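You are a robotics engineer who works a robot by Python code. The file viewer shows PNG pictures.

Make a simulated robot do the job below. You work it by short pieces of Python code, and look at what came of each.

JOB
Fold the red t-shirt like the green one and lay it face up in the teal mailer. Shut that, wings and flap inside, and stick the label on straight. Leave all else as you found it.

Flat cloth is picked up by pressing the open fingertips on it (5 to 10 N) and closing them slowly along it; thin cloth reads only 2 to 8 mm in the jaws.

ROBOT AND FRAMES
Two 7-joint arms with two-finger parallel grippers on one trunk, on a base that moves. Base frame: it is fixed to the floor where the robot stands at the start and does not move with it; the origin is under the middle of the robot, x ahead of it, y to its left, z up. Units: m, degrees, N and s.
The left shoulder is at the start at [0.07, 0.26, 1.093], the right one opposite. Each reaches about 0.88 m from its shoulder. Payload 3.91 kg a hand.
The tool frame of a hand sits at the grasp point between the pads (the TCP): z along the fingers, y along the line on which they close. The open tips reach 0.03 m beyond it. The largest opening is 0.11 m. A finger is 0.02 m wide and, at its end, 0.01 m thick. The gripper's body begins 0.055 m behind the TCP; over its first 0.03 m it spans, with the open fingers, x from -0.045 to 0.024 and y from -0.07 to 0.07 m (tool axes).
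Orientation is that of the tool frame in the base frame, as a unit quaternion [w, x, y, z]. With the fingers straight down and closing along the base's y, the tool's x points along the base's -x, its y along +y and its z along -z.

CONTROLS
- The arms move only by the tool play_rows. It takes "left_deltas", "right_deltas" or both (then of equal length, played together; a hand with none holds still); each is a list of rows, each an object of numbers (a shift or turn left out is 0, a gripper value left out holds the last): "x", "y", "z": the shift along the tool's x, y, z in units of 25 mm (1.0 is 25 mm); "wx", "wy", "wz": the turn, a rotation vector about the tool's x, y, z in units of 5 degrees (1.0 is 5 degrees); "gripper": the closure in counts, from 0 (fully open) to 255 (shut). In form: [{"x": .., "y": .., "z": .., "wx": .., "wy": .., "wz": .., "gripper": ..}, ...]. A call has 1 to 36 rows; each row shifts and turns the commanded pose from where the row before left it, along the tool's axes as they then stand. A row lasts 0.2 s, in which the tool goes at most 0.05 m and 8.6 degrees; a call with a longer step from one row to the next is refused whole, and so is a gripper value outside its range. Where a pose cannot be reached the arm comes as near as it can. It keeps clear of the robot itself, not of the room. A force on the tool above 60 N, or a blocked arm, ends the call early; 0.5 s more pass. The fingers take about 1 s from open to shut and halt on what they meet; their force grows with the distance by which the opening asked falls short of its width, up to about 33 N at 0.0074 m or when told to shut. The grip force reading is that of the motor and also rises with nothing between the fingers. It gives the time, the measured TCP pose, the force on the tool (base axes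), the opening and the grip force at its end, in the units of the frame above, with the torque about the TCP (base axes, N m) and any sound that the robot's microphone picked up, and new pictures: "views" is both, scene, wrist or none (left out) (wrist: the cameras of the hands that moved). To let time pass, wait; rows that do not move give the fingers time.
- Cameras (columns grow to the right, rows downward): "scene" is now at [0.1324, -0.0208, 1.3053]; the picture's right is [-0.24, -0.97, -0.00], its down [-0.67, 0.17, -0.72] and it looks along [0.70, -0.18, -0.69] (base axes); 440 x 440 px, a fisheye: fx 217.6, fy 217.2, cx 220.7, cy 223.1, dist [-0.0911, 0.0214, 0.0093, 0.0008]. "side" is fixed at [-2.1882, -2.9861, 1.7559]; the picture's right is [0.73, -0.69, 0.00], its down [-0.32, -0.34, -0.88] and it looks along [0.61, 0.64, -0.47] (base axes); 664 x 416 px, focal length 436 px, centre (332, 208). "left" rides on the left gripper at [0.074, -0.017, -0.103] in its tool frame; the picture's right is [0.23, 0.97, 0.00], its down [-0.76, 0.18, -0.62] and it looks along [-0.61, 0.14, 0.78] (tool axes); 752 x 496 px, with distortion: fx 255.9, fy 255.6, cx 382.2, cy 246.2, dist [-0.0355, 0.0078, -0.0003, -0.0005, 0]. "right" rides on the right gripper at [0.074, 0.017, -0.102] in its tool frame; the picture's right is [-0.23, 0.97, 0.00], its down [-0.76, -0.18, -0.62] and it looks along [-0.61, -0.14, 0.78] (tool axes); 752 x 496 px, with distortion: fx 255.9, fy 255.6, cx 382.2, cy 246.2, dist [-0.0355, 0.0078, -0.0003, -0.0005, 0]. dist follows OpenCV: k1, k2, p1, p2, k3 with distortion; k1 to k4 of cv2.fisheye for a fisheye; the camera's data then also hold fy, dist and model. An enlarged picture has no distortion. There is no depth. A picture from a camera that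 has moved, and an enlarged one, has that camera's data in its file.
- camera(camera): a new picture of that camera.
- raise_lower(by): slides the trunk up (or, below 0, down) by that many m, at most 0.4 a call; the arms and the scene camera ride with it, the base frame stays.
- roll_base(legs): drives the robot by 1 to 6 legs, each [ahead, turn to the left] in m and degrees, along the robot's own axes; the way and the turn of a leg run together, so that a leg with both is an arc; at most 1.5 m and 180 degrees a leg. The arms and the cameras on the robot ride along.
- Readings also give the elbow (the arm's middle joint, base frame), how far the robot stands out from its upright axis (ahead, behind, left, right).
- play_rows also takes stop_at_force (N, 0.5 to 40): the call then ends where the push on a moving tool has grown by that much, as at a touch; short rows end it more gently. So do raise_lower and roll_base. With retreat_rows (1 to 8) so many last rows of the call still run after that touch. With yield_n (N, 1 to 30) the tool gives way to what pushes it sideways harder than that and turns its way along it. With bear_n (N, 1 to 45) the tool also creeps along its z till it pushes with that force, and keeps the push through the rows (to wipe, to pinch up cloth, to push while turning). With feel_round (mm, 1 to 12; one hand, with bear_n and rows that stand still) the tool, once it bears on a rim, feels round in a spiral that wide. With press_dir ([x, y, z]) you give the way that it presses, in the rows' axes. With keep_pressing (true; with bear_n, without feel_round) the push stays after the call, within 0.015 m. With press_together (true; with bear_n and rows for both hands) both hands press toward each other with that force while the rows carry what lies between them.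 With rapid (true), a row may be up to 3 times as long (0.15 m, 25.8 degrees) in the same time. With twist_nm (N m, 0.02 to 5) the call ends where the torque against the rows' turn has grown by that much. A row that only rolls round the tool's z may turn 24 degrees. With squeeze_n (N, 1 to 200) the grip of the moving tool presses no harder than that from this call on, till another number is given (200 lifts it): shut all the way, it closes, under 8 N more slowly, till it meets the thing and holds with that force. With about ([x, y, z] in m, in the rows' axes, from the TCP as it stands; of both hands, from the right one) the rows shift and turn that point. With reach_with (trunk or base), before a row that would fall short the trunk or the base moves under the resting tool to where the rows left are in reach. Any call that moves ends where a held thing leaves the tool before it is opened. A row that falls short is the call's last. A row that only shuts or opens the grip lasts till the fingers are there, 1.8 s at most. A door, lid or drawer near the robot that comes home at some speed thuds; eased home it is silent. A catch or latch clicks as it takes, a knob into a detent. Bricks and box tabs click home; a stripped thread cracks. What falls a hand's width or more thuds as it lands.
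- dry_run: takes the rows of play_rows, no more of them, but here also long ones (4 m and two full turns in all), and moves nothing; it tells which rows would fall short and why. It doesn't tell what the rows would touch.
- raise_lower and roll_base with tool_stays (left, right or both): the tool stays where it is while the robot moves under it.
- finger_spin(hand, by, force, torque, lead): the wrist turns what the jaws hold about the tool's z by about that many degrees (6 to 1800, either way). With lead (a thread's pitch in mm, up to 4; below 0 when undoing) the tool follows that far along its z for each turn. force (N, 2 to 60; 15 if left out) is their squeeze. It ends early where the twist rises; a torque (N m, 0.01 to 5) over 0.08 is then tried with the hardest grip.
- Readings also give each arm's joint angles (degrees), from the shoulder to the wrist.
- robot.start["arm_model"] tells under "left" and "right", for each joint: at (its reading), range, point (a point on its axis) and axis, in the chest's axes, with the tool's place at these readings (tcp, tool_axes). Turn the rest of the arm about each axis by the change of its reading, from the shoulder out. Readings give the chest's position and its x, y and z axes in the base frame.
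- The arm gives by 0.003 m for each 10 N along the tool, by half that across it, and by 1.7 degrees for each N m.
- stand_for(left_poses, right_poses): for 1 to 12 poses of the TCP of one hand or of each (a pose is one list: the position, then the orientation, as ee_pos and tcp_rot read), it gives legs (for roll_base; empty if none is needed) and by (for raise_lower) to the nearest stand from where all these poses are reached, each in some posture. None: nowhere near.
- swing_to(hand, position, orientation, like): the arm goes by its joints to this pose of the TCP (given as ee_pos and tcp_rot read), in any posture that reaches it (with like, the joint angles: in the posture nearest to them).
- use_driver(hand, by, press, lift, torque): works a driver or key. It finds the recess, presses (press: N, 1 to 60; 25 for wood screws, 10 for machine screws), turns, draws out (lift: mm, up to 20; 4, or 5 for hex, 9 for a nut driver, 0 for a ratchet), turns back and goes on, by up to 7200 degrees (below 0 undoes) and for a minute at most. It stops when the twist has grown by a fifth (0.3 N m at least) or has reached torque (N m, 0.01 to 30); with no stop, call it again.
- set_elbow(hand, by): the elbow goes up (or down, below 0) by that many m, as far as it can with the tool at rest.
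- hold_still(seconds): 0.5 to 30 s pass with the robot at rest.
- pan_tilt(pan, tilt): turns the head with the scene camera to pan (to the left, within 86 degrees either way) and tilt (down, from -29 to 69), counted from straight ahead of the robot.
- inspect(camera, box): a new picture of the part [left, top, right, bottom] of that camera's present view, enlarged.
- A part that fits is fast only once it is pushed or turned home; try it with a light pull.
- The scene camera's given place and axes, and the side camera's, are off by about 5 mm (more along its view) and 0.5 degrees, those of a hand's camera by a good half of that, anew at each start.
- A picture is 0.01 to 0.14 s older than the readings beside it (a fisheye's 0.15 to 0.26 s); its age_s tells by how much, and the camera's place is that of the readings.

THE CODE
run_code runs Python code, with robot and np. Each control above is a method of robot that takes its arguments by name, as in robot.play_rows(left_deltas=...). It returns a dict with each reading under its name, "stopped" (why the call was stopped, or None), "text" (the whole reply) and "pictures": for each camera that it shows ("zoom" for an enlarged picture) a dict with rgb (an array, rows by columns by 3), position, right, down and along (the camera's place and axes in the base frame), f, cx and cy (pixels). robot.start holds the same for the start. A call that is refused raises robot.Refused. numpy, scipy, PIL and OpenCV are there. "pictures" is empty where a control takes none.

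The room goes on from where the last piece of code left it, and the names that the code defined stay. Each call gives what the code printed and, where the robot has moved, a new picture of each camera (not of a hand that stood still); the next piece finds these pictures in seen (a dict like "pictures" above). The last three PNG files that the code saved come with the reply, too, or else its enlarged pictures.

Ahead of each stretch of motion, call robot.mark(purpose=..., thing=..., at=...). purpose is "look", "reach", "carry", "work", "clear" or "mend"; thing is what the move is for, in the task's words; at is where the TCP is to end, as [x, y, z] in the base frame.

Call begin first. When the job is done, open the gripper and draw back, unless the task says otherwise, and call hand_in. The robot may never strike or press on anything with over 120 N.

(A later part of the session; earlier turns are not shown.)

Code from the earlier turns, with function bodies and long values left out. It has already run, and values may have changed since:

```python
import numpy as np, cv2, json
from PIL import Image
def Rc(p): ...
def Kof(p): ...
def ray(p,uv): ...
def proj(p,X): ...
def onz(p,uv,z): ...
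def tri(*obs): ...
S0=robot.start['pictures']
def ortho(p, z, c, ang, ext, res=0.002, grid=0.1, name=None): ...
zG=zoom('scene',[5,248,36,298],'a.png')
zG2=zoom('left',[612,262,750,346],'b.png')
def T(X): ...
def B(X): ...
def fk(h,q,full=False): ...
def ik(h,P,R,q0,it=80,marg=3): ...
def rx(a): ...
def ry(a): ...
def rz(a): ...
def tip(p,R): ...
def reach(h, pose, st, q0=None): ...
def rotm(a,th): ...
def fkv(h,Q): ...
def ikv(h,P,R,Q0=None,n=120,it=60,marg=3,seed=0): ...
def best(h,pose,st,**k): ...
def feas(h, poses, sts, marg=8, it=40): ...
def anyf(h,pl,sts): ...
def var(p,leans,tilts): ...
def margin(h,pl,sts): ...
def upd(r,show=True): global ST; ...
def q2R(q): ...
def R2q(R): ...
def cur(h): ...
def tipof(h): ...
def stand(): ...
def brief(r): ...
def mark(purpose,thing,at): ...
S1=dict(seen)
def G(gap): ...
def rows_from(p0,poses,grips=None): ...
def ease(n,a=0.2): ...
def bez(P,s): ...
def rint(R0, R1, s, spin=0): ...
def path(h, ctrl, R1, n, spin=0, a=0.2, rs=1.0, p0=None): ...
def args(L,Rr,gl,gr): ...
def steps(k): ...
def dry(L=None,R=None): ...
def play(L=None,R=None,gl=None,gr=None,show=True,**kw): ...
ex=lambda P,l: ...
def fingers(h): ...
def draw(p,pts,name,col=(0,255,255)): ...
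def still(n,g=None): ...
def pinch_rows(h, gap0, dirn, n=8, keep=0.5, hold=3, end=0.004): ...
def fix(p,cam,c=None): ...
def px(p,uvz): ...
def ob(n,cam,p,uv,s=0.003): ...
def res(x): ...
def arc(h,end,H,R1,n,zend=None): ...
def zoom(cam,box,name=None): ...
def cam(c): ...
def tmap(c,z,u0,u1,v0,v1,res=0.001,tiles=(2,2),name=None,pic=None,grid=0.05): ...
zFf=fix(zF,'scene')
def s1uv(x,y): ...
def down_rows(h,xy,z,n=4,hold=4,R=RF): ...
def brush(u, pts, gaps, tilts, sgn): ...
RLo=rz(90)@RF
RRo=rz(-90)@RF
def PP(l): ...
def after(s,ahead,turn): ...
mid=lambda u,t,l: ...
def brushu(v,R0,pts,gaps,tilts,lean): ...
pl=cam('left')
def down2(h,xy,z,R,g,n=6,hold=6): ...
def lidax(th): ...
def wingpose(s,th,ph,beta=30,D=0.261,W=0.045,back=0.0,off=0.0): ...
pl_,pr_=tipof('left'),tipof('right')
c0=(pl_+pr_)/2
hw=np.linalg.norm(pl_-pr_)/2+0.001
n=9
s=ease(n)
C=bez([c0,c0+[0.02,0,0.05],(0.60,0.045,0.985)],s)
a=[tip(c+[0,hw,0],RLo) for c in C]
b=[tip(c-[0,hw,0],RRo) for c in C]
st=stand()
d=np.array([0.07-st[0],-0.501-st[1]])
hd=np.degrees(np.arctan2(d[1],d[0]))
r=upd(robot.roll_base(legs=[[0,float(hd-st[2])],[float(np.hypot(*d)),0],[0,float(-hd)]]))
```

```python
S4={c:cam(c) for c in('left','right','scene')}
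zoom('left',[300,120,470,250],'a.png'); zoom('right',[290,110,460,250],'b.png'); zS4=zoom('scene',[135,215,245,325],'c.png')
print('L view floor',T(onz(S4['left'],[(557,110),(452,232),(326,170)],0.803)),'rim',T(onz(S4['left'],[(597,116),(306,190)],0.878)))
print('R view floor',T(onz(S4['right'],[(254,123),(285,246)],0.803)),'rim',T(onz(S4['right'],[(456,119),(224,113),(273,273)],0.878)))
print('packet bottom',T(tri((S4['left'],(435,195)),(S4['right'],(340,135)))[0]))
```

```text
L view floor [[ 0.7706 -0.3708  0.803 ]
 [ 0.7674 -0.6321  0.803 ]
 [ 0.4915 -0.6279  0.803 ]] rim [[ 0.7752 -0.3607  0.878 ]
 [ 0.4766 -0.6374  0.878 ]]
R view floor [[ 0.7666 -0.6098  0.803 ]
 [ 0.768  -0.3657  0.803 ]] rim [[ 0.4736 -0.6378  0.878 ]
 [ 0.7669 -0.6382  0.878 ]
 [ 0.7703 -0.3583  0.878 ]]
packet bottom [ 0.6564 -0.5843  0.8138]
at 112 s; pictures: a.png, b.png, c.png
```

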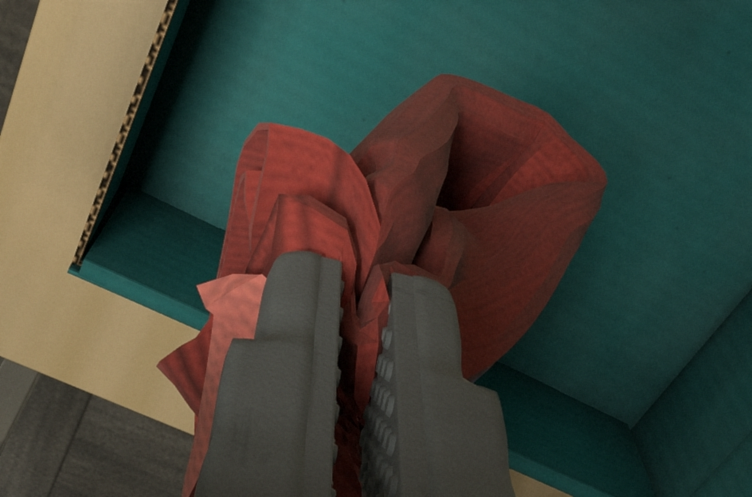

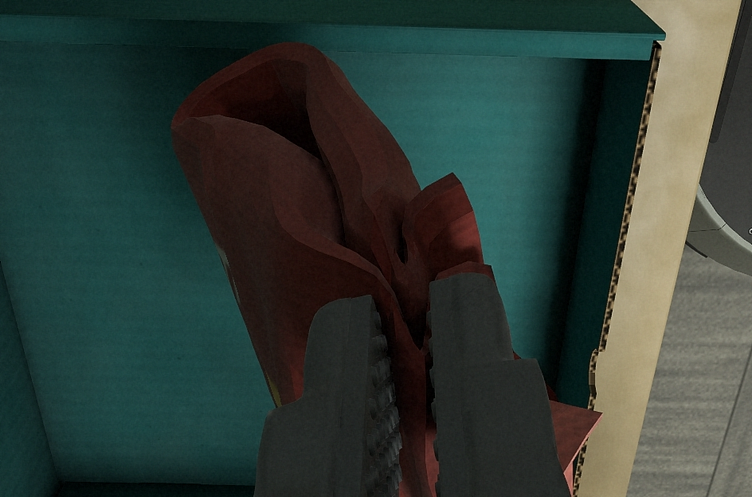

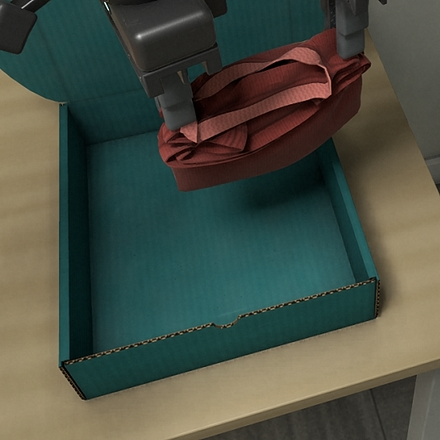

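```python
pl_,pr_=tipof('left'),tipof('right'); c0=(pl_+pr_)/2; dv=pl_-pr_; yaw0=np.degrees(np.arctan2(-dv[0],dv[1])); hw=np.linalg.norm(dv)/2
VB=-0.500
s1_=ease(12,0.25); C1=bez([c0,(0.62,VB,1.095),(0.728,VB,1.06),(0.722,VB,0.985)],s1_)
s2_=ease(13,0.2); C2=bez([(0.722,VB,0.985),(0.712,VB,0.955),(0.63,VB,0.89),(0.584,VB,0.826)],s2_)
yw=np.r_[yaw0*np.clip(1-s1_/0.7,0,1),np.zeros(13)]; tl=np.r_[-28*np.clip(s1_/0.8,0,1),-28*(1-s2_)]
a=[];b=[]
for c,y,t in zip(np.vstack([C1,C2]),yw,tl):
    o=rz(y)@np.array([0,hw,0]); a.append(tip(c+o,rz(y)@ry(t)@RLo)); b.append(tip(c-o,rz(y)@ry(t)@RRo))
r=dry(a,b)
if 'every row' in r['text']:
    r=play(a,b)
    zl=zoom('left',[250,60,650,290],'a.png'); zr=zoom('right',[120,60,520,290],'b.png')
```

```text
{'left_deltas': (np.float64(0.026), np.float64(4.1), 25), 'right_deltas': (np.float64(0.024), np.float64(4.1), 25)}
every row is in reach
t 118.4 stopped: None | stand [ 0.049 -0.502 -1.928  1.287]
  left tip [ 0.584  -0.4317  0.827 ] z [ 0. -0. -1.] x [ 0.  1. -0.] F [ 0.6 -1.   2.1] gap 0.0051 gf 33.2 q [87, 5, -124, 80, -56, 3, 79]
  right tip [ 0.584  -0.5689  0.8262] z [ 0.  0. -1.] x [ 0. -1. -0.] F [0.4 0.4 1.2] gap 0.0072 gf 20.5 q [86, -1, -122, 74, -58, 5, 75]
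at 119 s; pictures: scene, right, left, side, a.png, b.png
```

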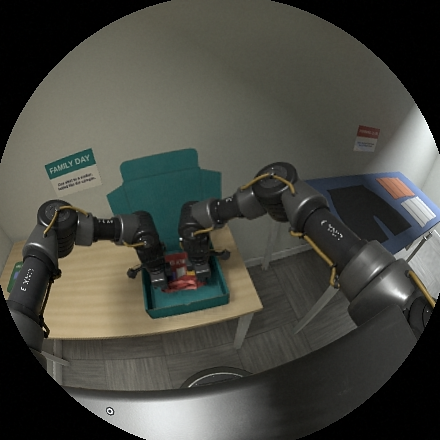

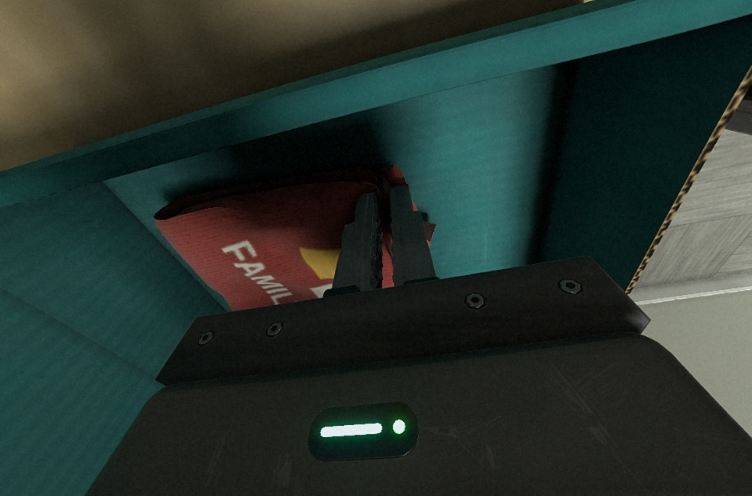

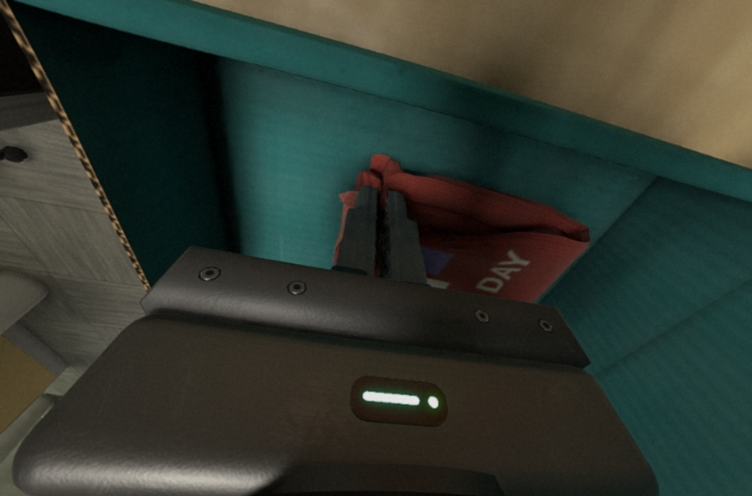

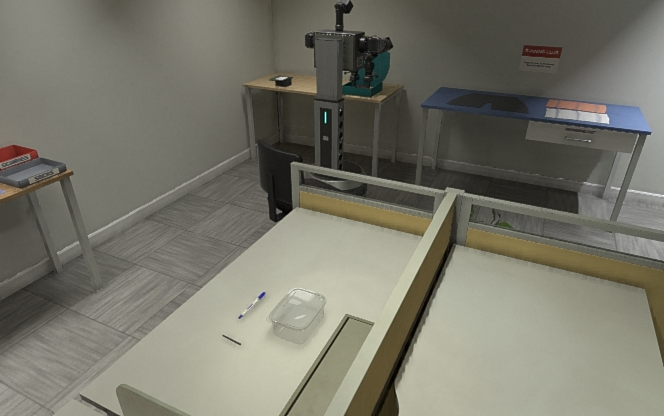

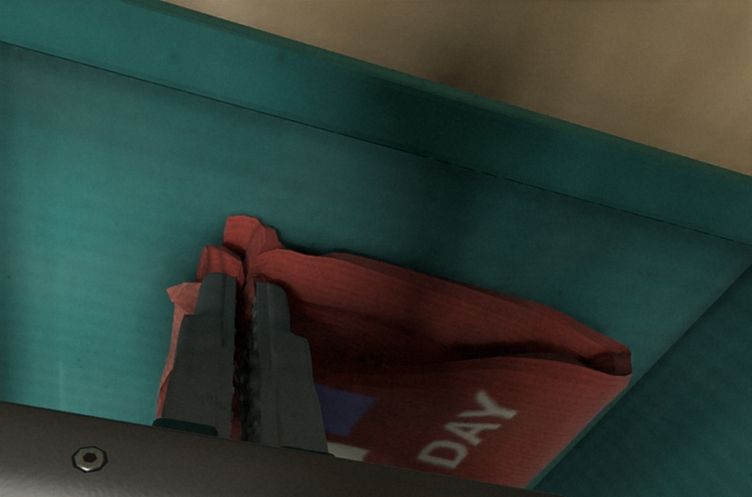

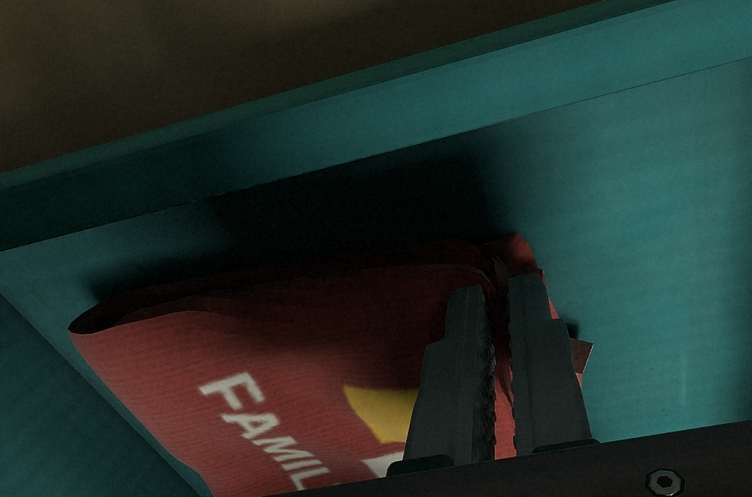

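```python
mark('clear','folded red t-shirt',(0.56,-0.432,0.845))
def unpinch(h,R0,g0,g1,n=9,tilt=-5):
    t=tipof(h); gaps=np.linspace(g0,g1,n+1)[1:]; P=[tip(t+[0,0,-0.003],ry(tilt/2)@R0),tip(t+[0,0,-0.005],ry(tilt)@R0)]
    P+=[tip(t+[-(g-g0)/2,0,-0.005],ry(tilt)@R0) for g in gaps]; P+=[P[-1]]*2
    return P,[None,None]+[G(g) for g in gaps]+[G(g1)]*2
a,ga=unpinch('left',RLo,0.008,0.052); b,gb=unpinch('right',RRo,0.008,0.052)
r=play(a,b,gl=ga,gr=gb,bear_n=4)
zl=zoom('left',[250,60,650,290],'a.png'); zr=zoom('right',[120,60,520,290],'b.png'); zoom('scene',[140,240,235,325],'c.png');
```

```text
t 122.2 stopped: None | stand [ 0.049 -0.502 -1.928  1.287]
  left tip [ 0.5626 -0.4314  0.8177] z [ 0.09 -0.   -1.  ] x [ 0.  1. -0.] F [-0.2 -0.2  1.4] gap 0.0522 gf 0.2 q [86, 6, -124, 89, -55, -8, 85]
  right tip [ 0.563  -0.5682  0.8157] z [ 0.09 -0.01 -1.  ] x [ 0.   -1.    0.01] F [ 0.4 -0.1  1.5] gap 0.0522 gf 0.7 q [85, 1, -122, 83, -57, -6, 81]
at 123 s; pictures: scene, right, left, side, a.png, b.png, c.png
```

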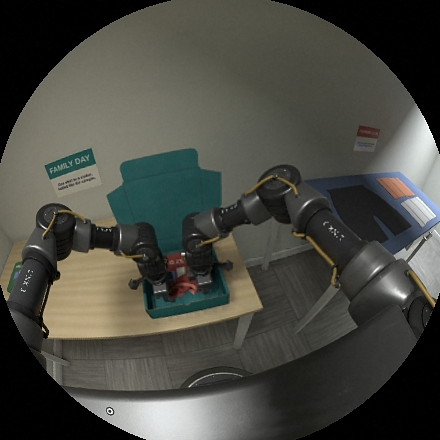

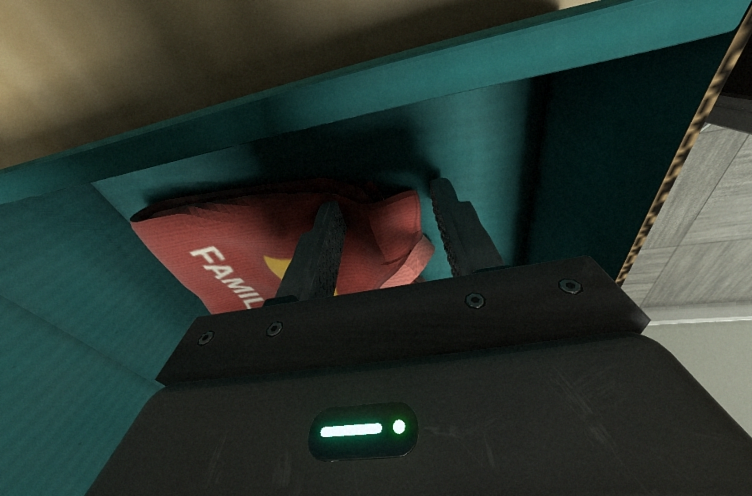

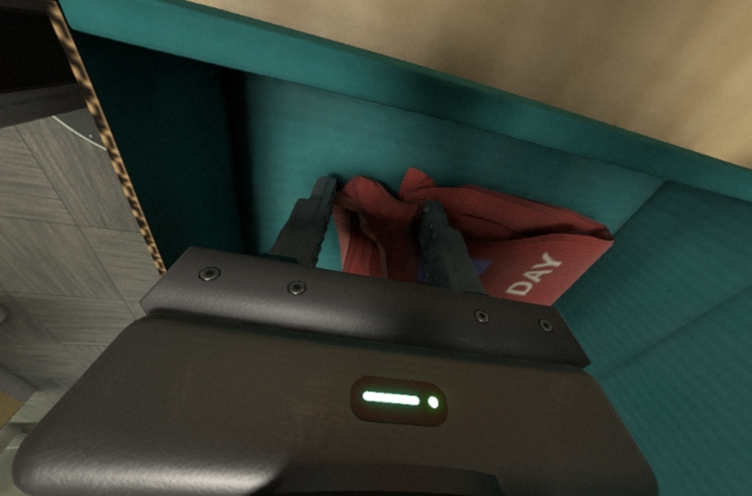

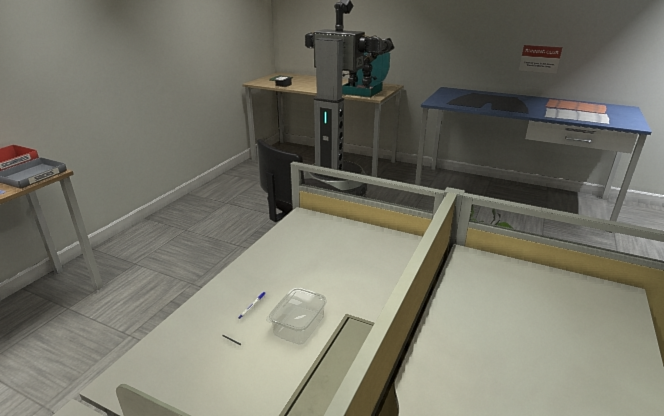

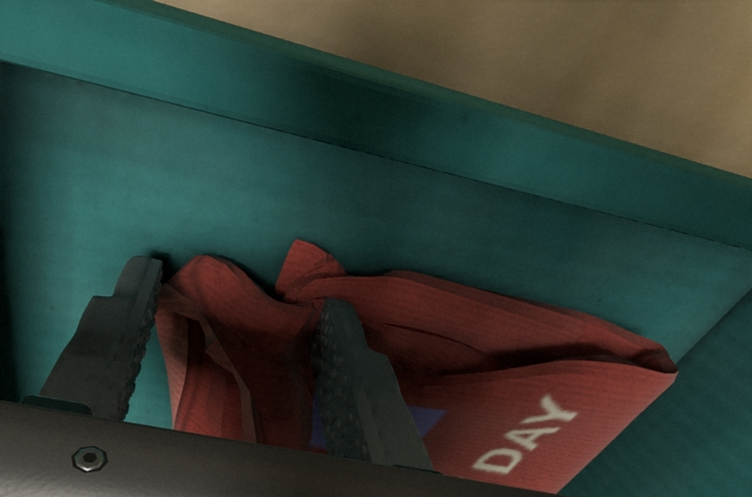

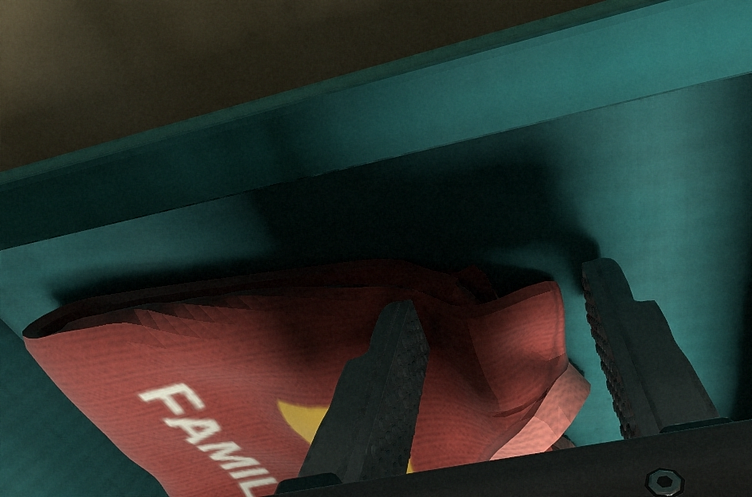

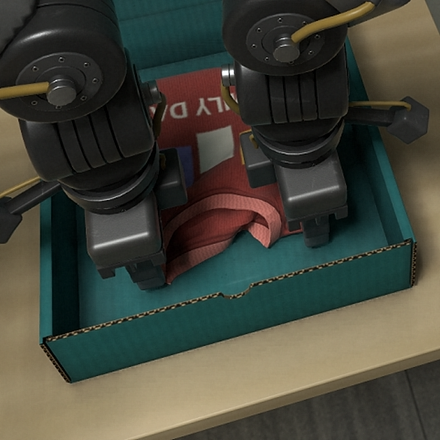

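```python
pl_,pr_=tipof('left'),tipof('right')
a=path('left',[pl_+[0,0,0.06],pl_+[0.01,0.0,0.10],pl_+[0.02,0.05,0.115]],RLo,8); b=path('right',[pr_+[0,0,0.06],pr_+[0.01,0.0,0.10],pr_+[0.02,-0.05,0.115]],RRo,8)
r=play(a,b)
m=tmap('scene',0.82,0.46,0.8,-0.67,-0.33,res=0.0005,name='a.png',tiles=(2,2),grid=0.02)
zl=zoom('left',[270,100,570,290],'b.png'); zr=zoom('right',[200,100,500,290],'c.png')
```

```text
t 124.9 stopped: None | stand [ 0.049 -0.501 -1.928  1.288]
  left tip [ 0.5823 -0.3813  0.9329] z [-0.  0. -1.] x [-0.  1.  0.] F [ 0.1 -0.3 -0.1] gap 0.0522 gf 0.0 q [99, 15, -119, 95, -63, 7, 81]
  right tip [ 0.5829 -0.6187  0.9307] z [-0.  0. -1.] x [ 0. -1. -0.] F [-0.2 -0.   0.3] gap 0.0522 gf 0.0 q [97, 10, -117, 89, -64, 8, 77]
at 125 s; pictures: scene, right, left, side, a.png, b.png, c.png
```

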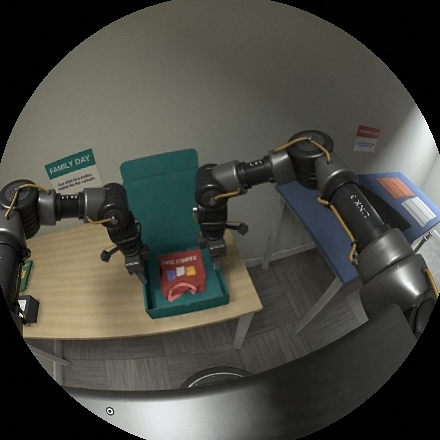

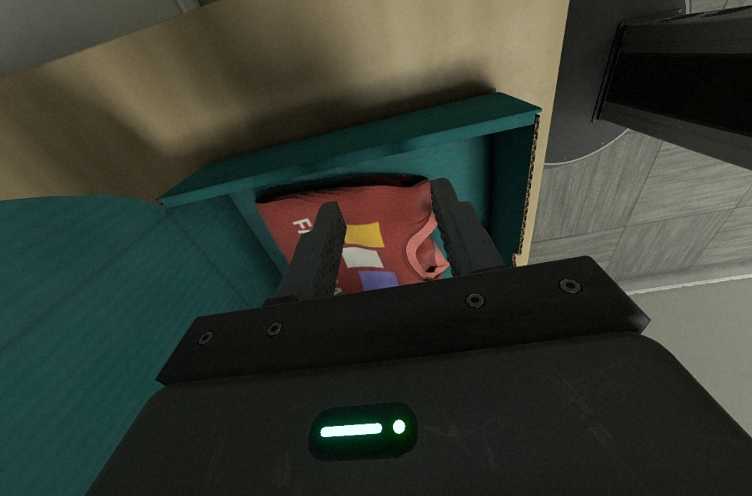

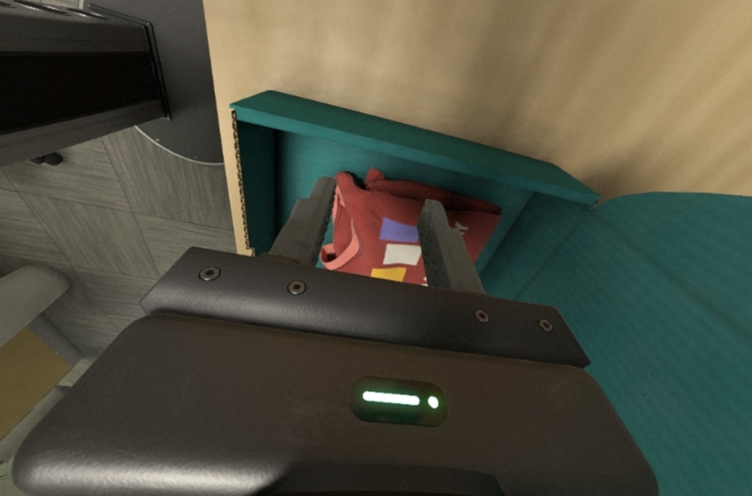

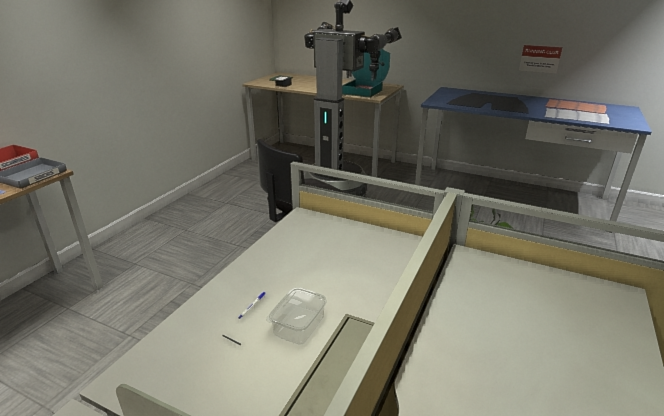

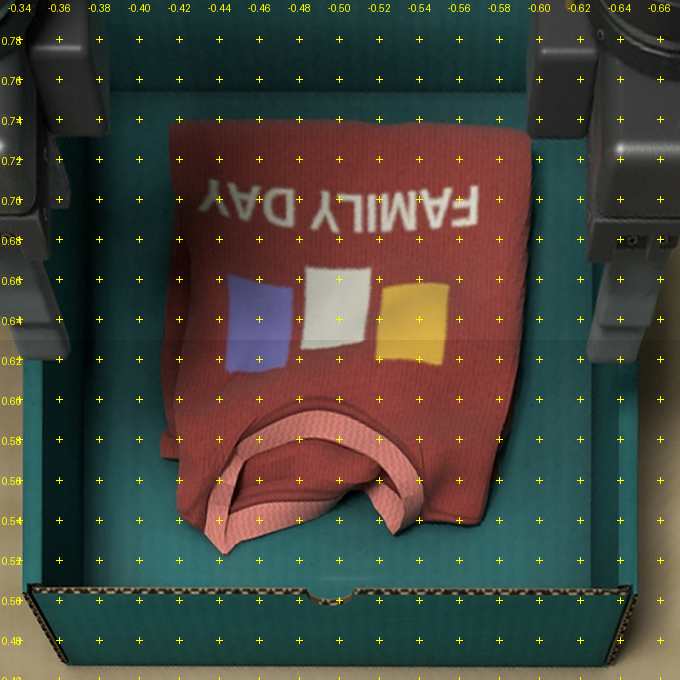

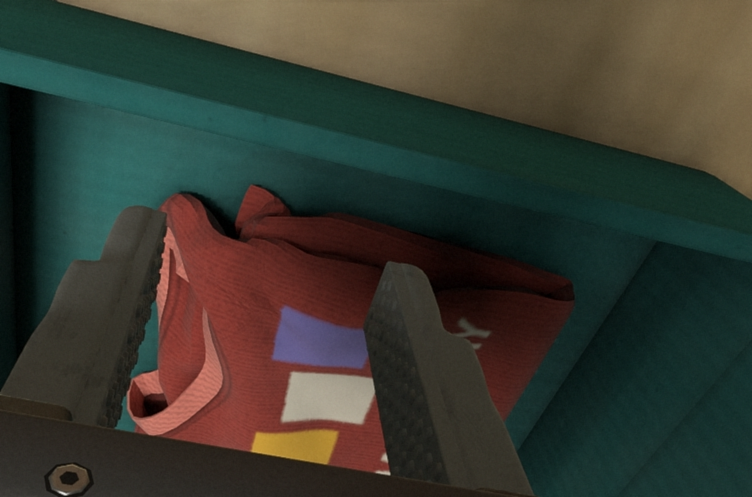

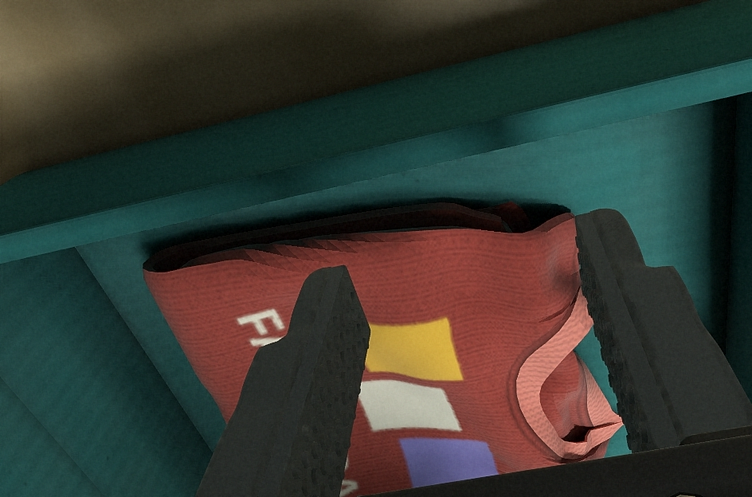

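```python
sc=cam('scene')
def spx(x,y): return px(sc,(0.8-(y+.5)*0.0005,-0.33-(x+.5)*0.0005,0.82))
for n,ob_ in {'blue near-left':[(sc,spx(226,372)),(zl,(284,306))],'blue near-right':[(sc,spx(290,366)),(zl,(272,360)),(zr,(487,444))],'white near-left':[(sc,spx(301,348)),(zl,(289,373)),(zr,(459,430))],
 'white near-right':[(sc,spx(365,343)),(zl,(281,420)),(zr,(443,385))],'yellow near-left':[(sc,spx(376,359)),(zl,(255,432)),(zr,(464,381))],'yellow near-right':[(sc,spx(443,364)),(zr,(448,318))],
 'neck L':[(sc,spx(225,553)),(zr,(622,425))],'neck front':[(sc,spx(320,410)),(zl,(216,377)),(zr,(520,378))],'hem corner L':[(sc,spx(161,457)),(zl,(236,222))],'fold L':[(sc,spx(170,123)),(zl,(574,290))]}.items():
    X,e=tri(*ob_); print(n,T(X),e)
s1=fix(S1['scene'],'scene'); l1=fix(S1['left'],'left')
print('green print',T(tri((fix(zG,'scene'),(141,249)),(fix(zG2,'left'),(600,237)),(s1,px(S1['scene'],(0.74,0.487,0.83))))[0]),T(tri((fix(zG,'scene'),(358,118)),(fix(zG2,'left'),(192,360)),(s1,px(S1['scene'],(0.79,0.385,0.83))))[0]))
zoom('left',[320,150,420,230],'a.png'); p=zoom('right',[380,160,460,230]); Image.fromarray((255*(p['rgb']/255.)**0.55).astype(np.uint8)).save('b.png'); zoom('scene',[156,265,212,308],'c.png');
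```

```text
blue near-left [ 0.6014 -0.4459  0.8399] [0.0004, 0.0004]
blue near-right [ 0.6027 -0.4754  0.842 ] [0.0015, 0.001, 0.001]
white near-left [ 0.6139 -0.4825  0.838 ] [0.0006, 0.0009, 0.0009]
white near-right [ 0.616  -0.5129  0.8381] [0.0003, 0.0003, 0.0004]
yellow near-left [ 0.6044 -0.5182  0.8444] [0.0003, 0.0002, 0.0002]
yellow near-right [ 0.6039 -0.5509  0.8417] [0.0002, 0.0002]
neck L [ 0.5306 -0.4404  0.8084] [0.0016, 0.0016]
neck front [ 0.5822 -0.4964  0.8315] [0.0072, 0.0025, 0.0058]
hem corner L [ 0.5712 -0.4148  0.8277] [0.0049, 0.0049]
fold L [ 0.7296 -0.4163  0.8279] [0.0017, 0.0017]
green print [0.7495 0.5065 0.8179] [0.7999 0.3973 0.8225]
at 125 s; pictures: a.png, b.png, c.png
```

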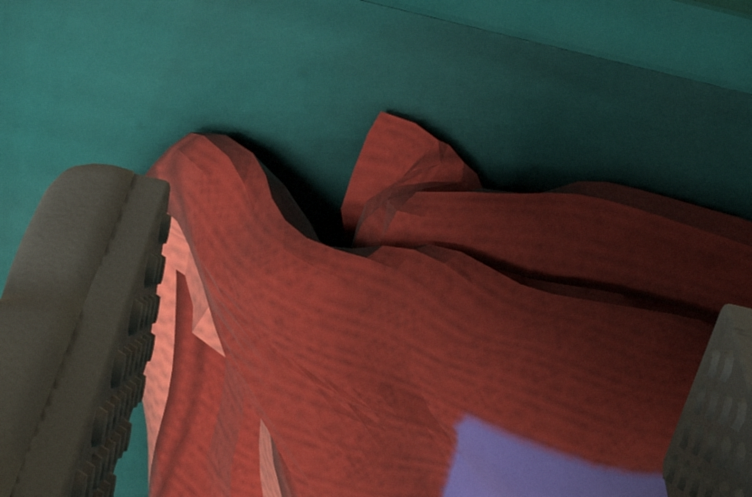

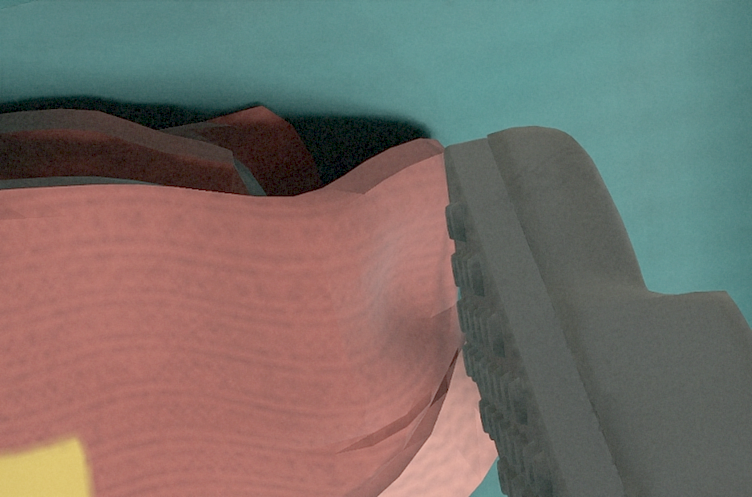

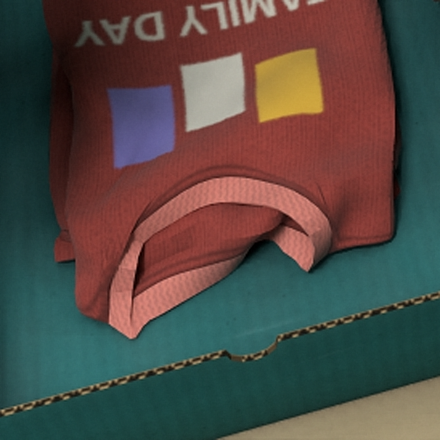

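```python
def heightmap(pics,u0,u1,v0,v1,zs,res=0.0007,win=21):
    from scipy.ndimage import uniform_filter,gaussian_filter
    S=[]
    for z in zs:
        ims=[]
        for p in pics:
            g=tmap(None,z,u0,u1,v0,v1,res=res,pic=p).astype(float); red=(g[...,0]>g[...,2]*1.15)|(g.sum(2)>300)|(g[...,2]>110)
            f=np.log(g+12); f=f-gaussian_filter(f,(6,6,0)); ims.append((f,uniform_filter(red.astype(float),win)>0.9))
        sc_=np.zeros(ims[0][1].shape); n=np.zeros_like(sc_)
        for i in range(len(ims)):
            for j in range(i):
                a,b=ims[i][0],ims[j][0]; ok=ims[i][1]&ims[j][1]
                c=uniform_filter((a*b).sum(2),win)/np.sqrt(uniform_filter((a*a).sum(2),win)*uniform_filter((b*b).sum(2),win)+1e-9)
                sc_+=c*ok; n+=ok
        S.append(sc_/np.maximum(n,1))
    S=np.array(S); return zs[S.argmax(0)],S.max(0)
zs_=zoom('scene',[152,243,216,305]); zl=zoom('left',[300,150,520,295]); zr=zoom('right',[240,155,460,300])
Z,Q=heightmap([zs_,zl,zr],0.52,0.745,-0.6,-0.405,np.arange(0.803,0.86,0.0015))
for i in range(14,Z.shape[0],21):
    print('%.3f'%(0.745-i*0.0007),' '.join(('%3d'%round((Z[i,j]-0.803)*1000) if Q[i,j]>0.6 else '  .') for j in range(14,Z.shape[1],18)))
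Image.fromarray(zs_['rgb']).save('a.png')
```

```text
0.735   .   .   .   .   .   .   .   .   .   .   .   .   .   .   .
0.721   .  33  33  33  33  33   .   .   .   .  27  30  28  27   .
0.706   .   .   .   .   .   .   .   .   .   .   .   .  46   .   .
0.691   .   .   .   .   .   .   .   .   .   .   .   .  33  34   .
0.676   .  39   .   .   .   .   .   .   .   .   .   .  31  34   .
0.662   .   .   .   .   .  25  24  22  24  22   .   .   .   .   .
0.647   .   .   .   .   .  27  27  25  25  27   .  19   .   .   .
0.632   .  25   .   .  28  30  30  31   .   .   .   .   .  27   .
0.618   .  30  40  40  34  33  33  34  36  36   .   .   .  27   .
0.603   .  31  39  37  36  37  39  40  40   .   .   .   .  28   .
0.588   .   .   .   .   .   .   .  33  31   .   .   .   .   .   .
0.574   .   .   .   .   .   .  30  31   .   .   .   .   .   .   .
0.559   .   .   .   .   .   .   .   .   .  37   .   .   .   .   .
0.544   .   .   .   .   .   .   .   .   .   .   .   .   .   .   .
0.529   .   .   .   .   .   .   .   .   .   .   .   .   .   .   .
at 125 s; pictures: a.png
```

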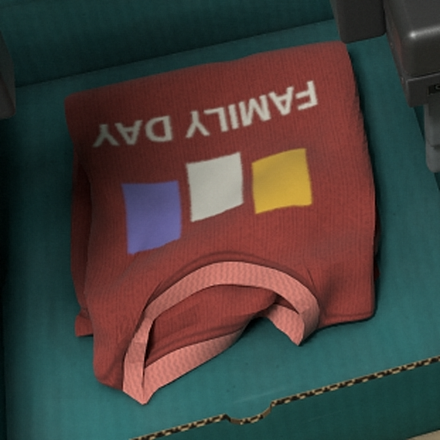

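```python
def span(v,R0,lean,ui,zi,g,tilt):
    # pose with the far finger's inner tip edge at (ui,zi), opening g along u
    R=ry(tilt)@rx(lean)@R0; y=R[:,1]*(-np.sign(R[0,1])); return tip(np.array([ui,v,zi])+y*g/2,R)
VLm,VRm=-0.432,-0.560
mark('mend','red t-shirt: draw out the pleat in the hem',(0.595,VLm,0.84))
ta=span(VLm,RLo,-2,0.645,0.826,0.098,-5); tb=span(VRm,RRo,2,0.645,0.826,0.098,-5)
fa=ta[0]+0.03*ta[1][:,2]; fb=tb[0]+0.03*tb[1][:,2]
a=path('left',[fa+[0,0,0.11],fa+[0,0,0.06],fa],ta[1],9,rs=0.6); b=path('right',[fb+[0,0,0.11],fb+[0,0,0.06],fb],tb[1],9,rs=0.6)
r=dry(a,b)
if 'every row' in r['text']:
    r=play(a,b,gl=G(0.098),gr=G(0.098))
    r=upd(robot.play_rows(left_deltas=still(7),right_deltas=still(7),bear_n=5))
    print(T(r['left_ft_torque']),T(r['right_ft_torque']))
    zl=zoom('left',[220,80,600,290],'a.png'); zr=zoom('right',[160,80,540,290],'b.png')
```

```text
{'left_deltas': (np.float64(0.018), np.float64(1.2), 9), 'right_deltas': (np.float64(0.018), np.float64(1.2), 9)}
every row is in reach
t 127.2 stopped: None | stand [ 0.049 -0.502 -1.928  1.287]
  left tip [ 0.5957 -0.4319  0.8205] z [ 0.09 -0.03 -1.  ] x [ 0.    1.   -0.03] F [-0.4 -0.4  0.1] gap 0.0975 gf 0.1 q [86, 7, -123, 82, -54, -4, 78]
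  right tip [ 0.5968 -0.5607  0.8215] z [ 0.08  0.03 -1.  ] x [-0.   -1.   -0.03] F [-0.2  0.3  0.5] gap 0.0981 gf 0.1 q [85, 0, -121, 75, -55, -1, 75]
t 128.9 stopped: None | stand [ 0.049 -0.502 -1.928  1.287]
  left tip [ 0.597  -0.4321  0.8115] z [ 0.09 -0.03 -1.  ] x [ 0.    1.   -0.03] F [-0.2 -0.2  0.8] gap 0.0975 gf 0.1 q [85, 6, -123, 80, -53, -4, 78]
  right tip [ 0.5977 -0.5599  0.8125] z [ 0.09  0.03 -1.  ] x [ 0.   -1.   -0.03] F [-0.8 -0.1  1. ] gap 0.0981 gf 0.1 q [84, 0, -122, 73, -55, -2, 74]
[ 0.0393 -0.0368  0.    ] [-0.0027 -0.117  -0.02  ]
at 130 s; pictures: scene, right, left, side, a.png, b.png
```

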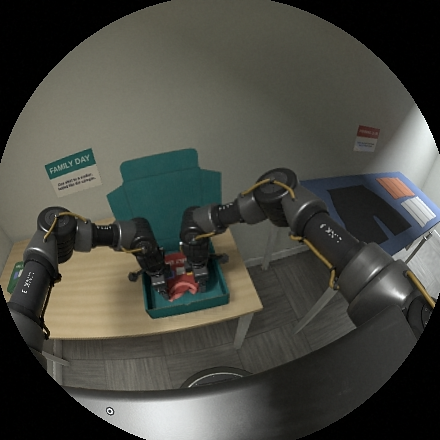

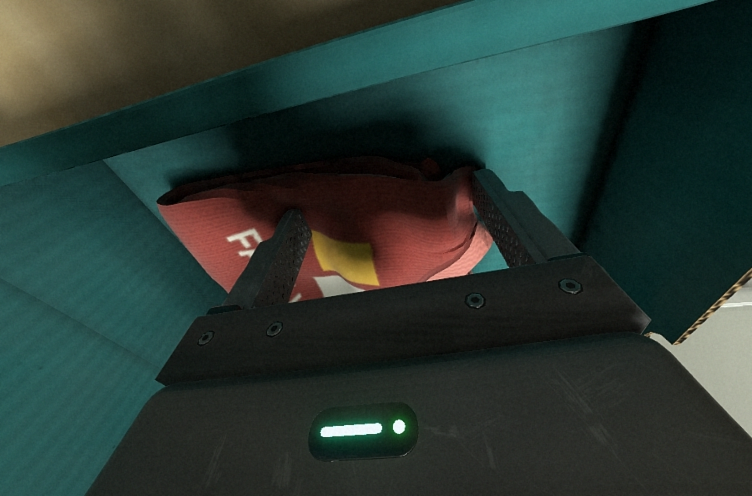

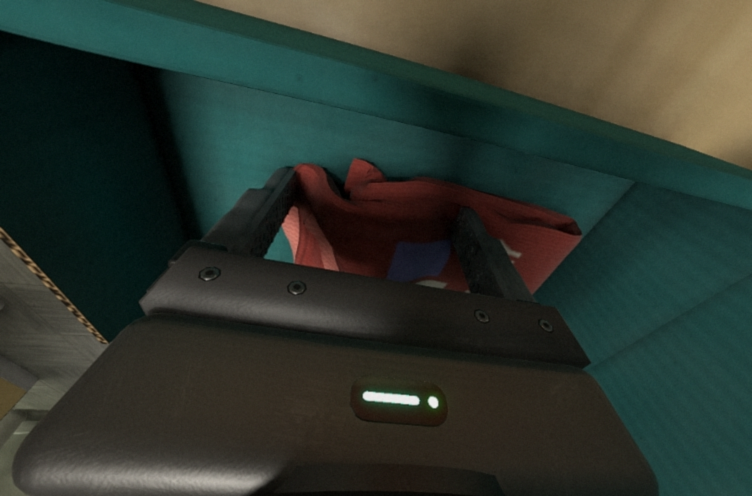

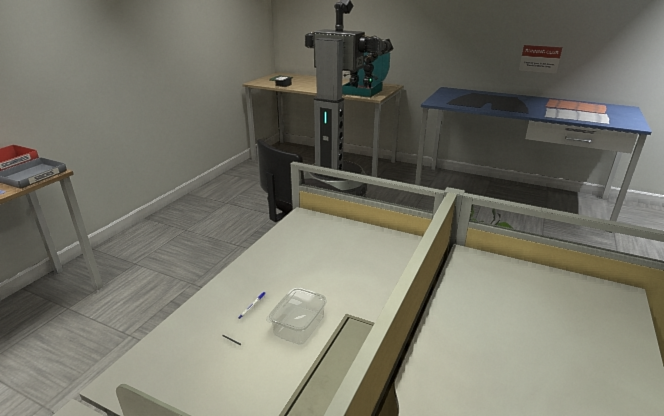

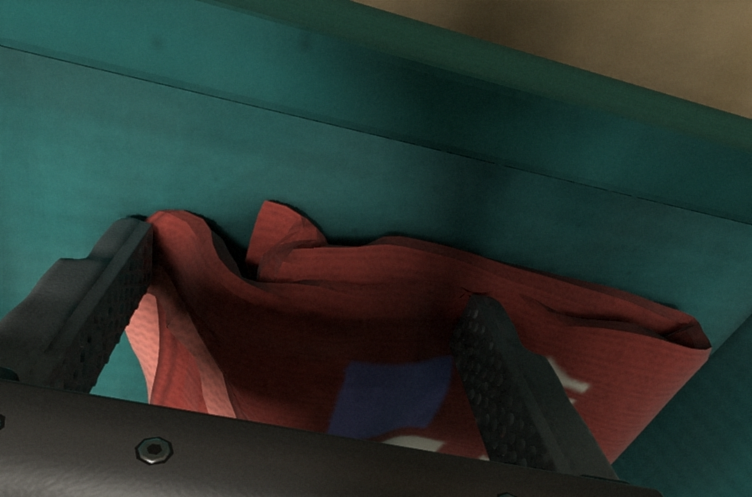

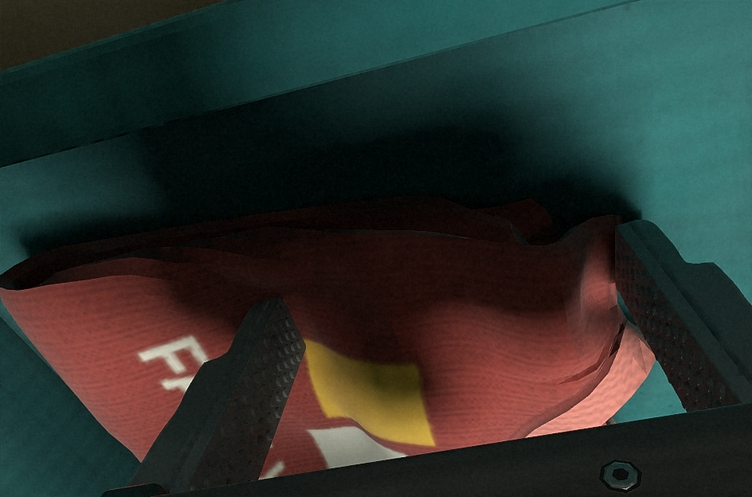

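```python
seq=[(0.092,-5,0.8145),(0.086,-5.3,0.8145),(0.080,-5.6,0.8145),(0.076,-3,0.815),(0.072,1,0.8155),(0.066,4,0.816),(0.060,4,0.816),(0.060,0,0.8155),(0.060,-3,0.815)]
a=[span(VLm,RLo,-2,0.646,z,g,t) for g,t,z in seq]; b=[span(VRm,RRo,2,0.646,z+0.001,g,t) for g,t,z in seq]; gs=[G(g) for g,t,z in seq]
r=play(a,b,gl=gs,gr=gs)
r=upd(robot.play_rows(left_deltas=still(4),right_deltas=still(4),bear_n=7))
print(T(r['left_ft_torque']),T(r['right_ft_torque']))
zl=zoom('left',[220,80,600,290],'a.png'); zr=zoom('right',[160,80,540,290]); Image.fromarray((255*(zr['rgb']/255.)**0.6).astype(np.uint8)).save('b.png')
```

```text
t 134.9 stopped: None | stand [ 0.049 -0.502 -1.928  1.287]
  left tip [ 0.6158 -0.4328  0.8135] z [ 0.05 -0.04 -1.  ] x [ 0.    1.   -0.04] F [0. 0. 1.] gap 0.0588 gf 0.1 q [85, 5, -123, 74, -54, 2, 73]
  right tip [ 0.6161 -0.5606  0.8144] z [ 0.05  0.03 -1.  ] x [ 0.   -1.   -0.03] F [-0.7  0.2  1.1] gap 0.0582 gf 0.1 q [83, -2, -122, 66, -56, 4, 70]
t 136.1 stopped: None | stand [ 0.048 -0.502 -1.928  1.287]
  left tip [ 0.6157 -0.4328  0.8102] z [ 0.06 -0.04 -1.  ] x [ 0.    1.   -0.04] F [-0.3  0.3  3.8] gap 0.0588 gf 0.0 q [84, 5, -123, 73, -53, 1, 73]
  right tip [ 0.6158 -0.5603  0.8117] z [ 0.05  0.03 -1.  ] x [ 0.   -1.   -0.03] F [-0.5 -0.   3.8] gap 0.0582 gf 0.0 q [83, -2, -122, 65, -55, 4, 69]
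[ 0.0196 -0.115   0.    ] [-0.0384 -0.0709 -0.01  ]
at 136 s; pictures: scene, right, left, side, a.png, b.png
```

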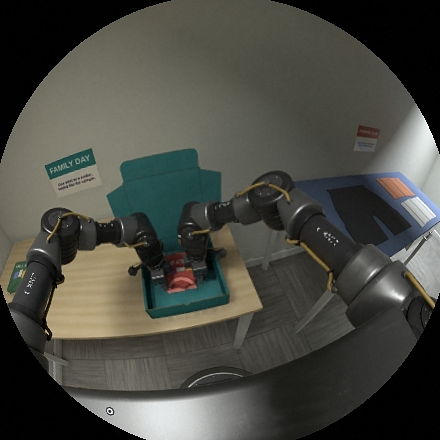

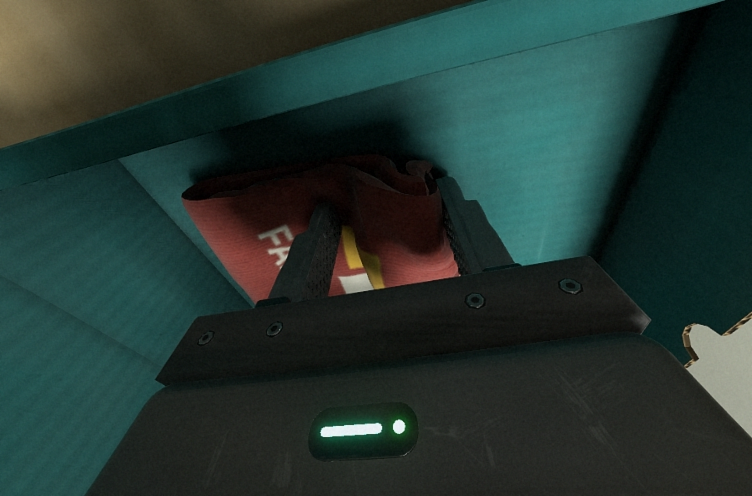

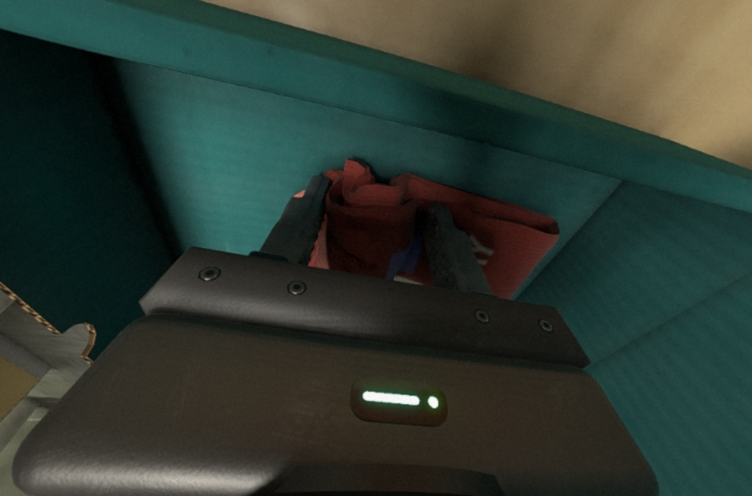

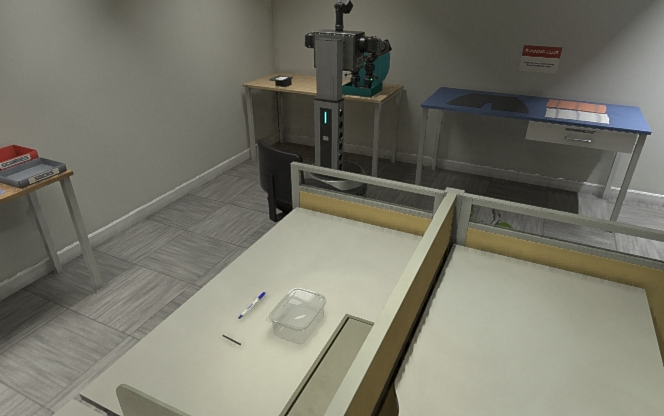

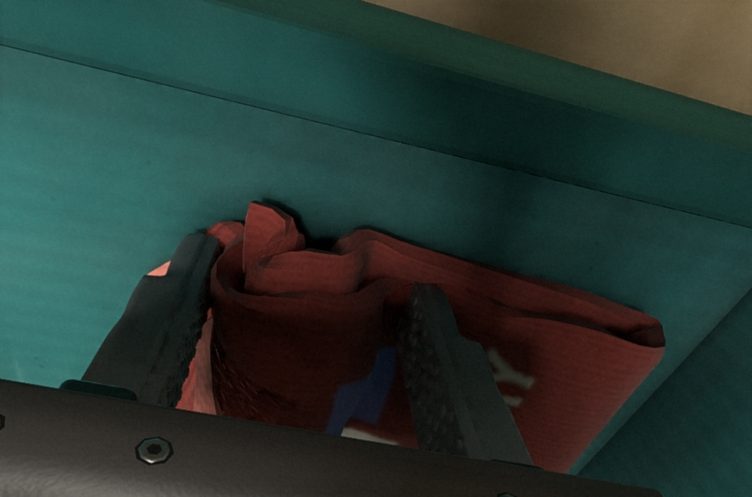

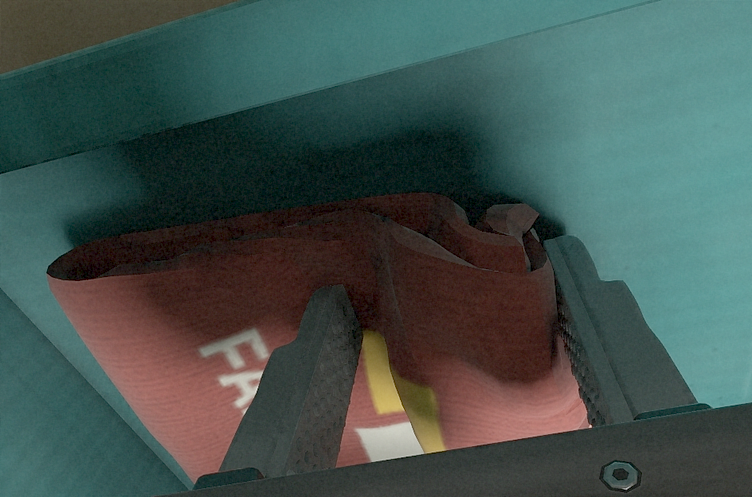

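```python
zl=zoom('left',[305,135,445,240]); zr=zoom('right',[335,130,475,235])
for n,p in(('a',zl),('b',zr)): Image.fromarray((255*(p['rgb']/255.)**0.6).astype(np.uint8)).save(n+'.png')
zs_=zoom('scene',[148,250,222,310],'c.png')
```

```text
at 136 s; pictures: a.png, b.png, c.png
```

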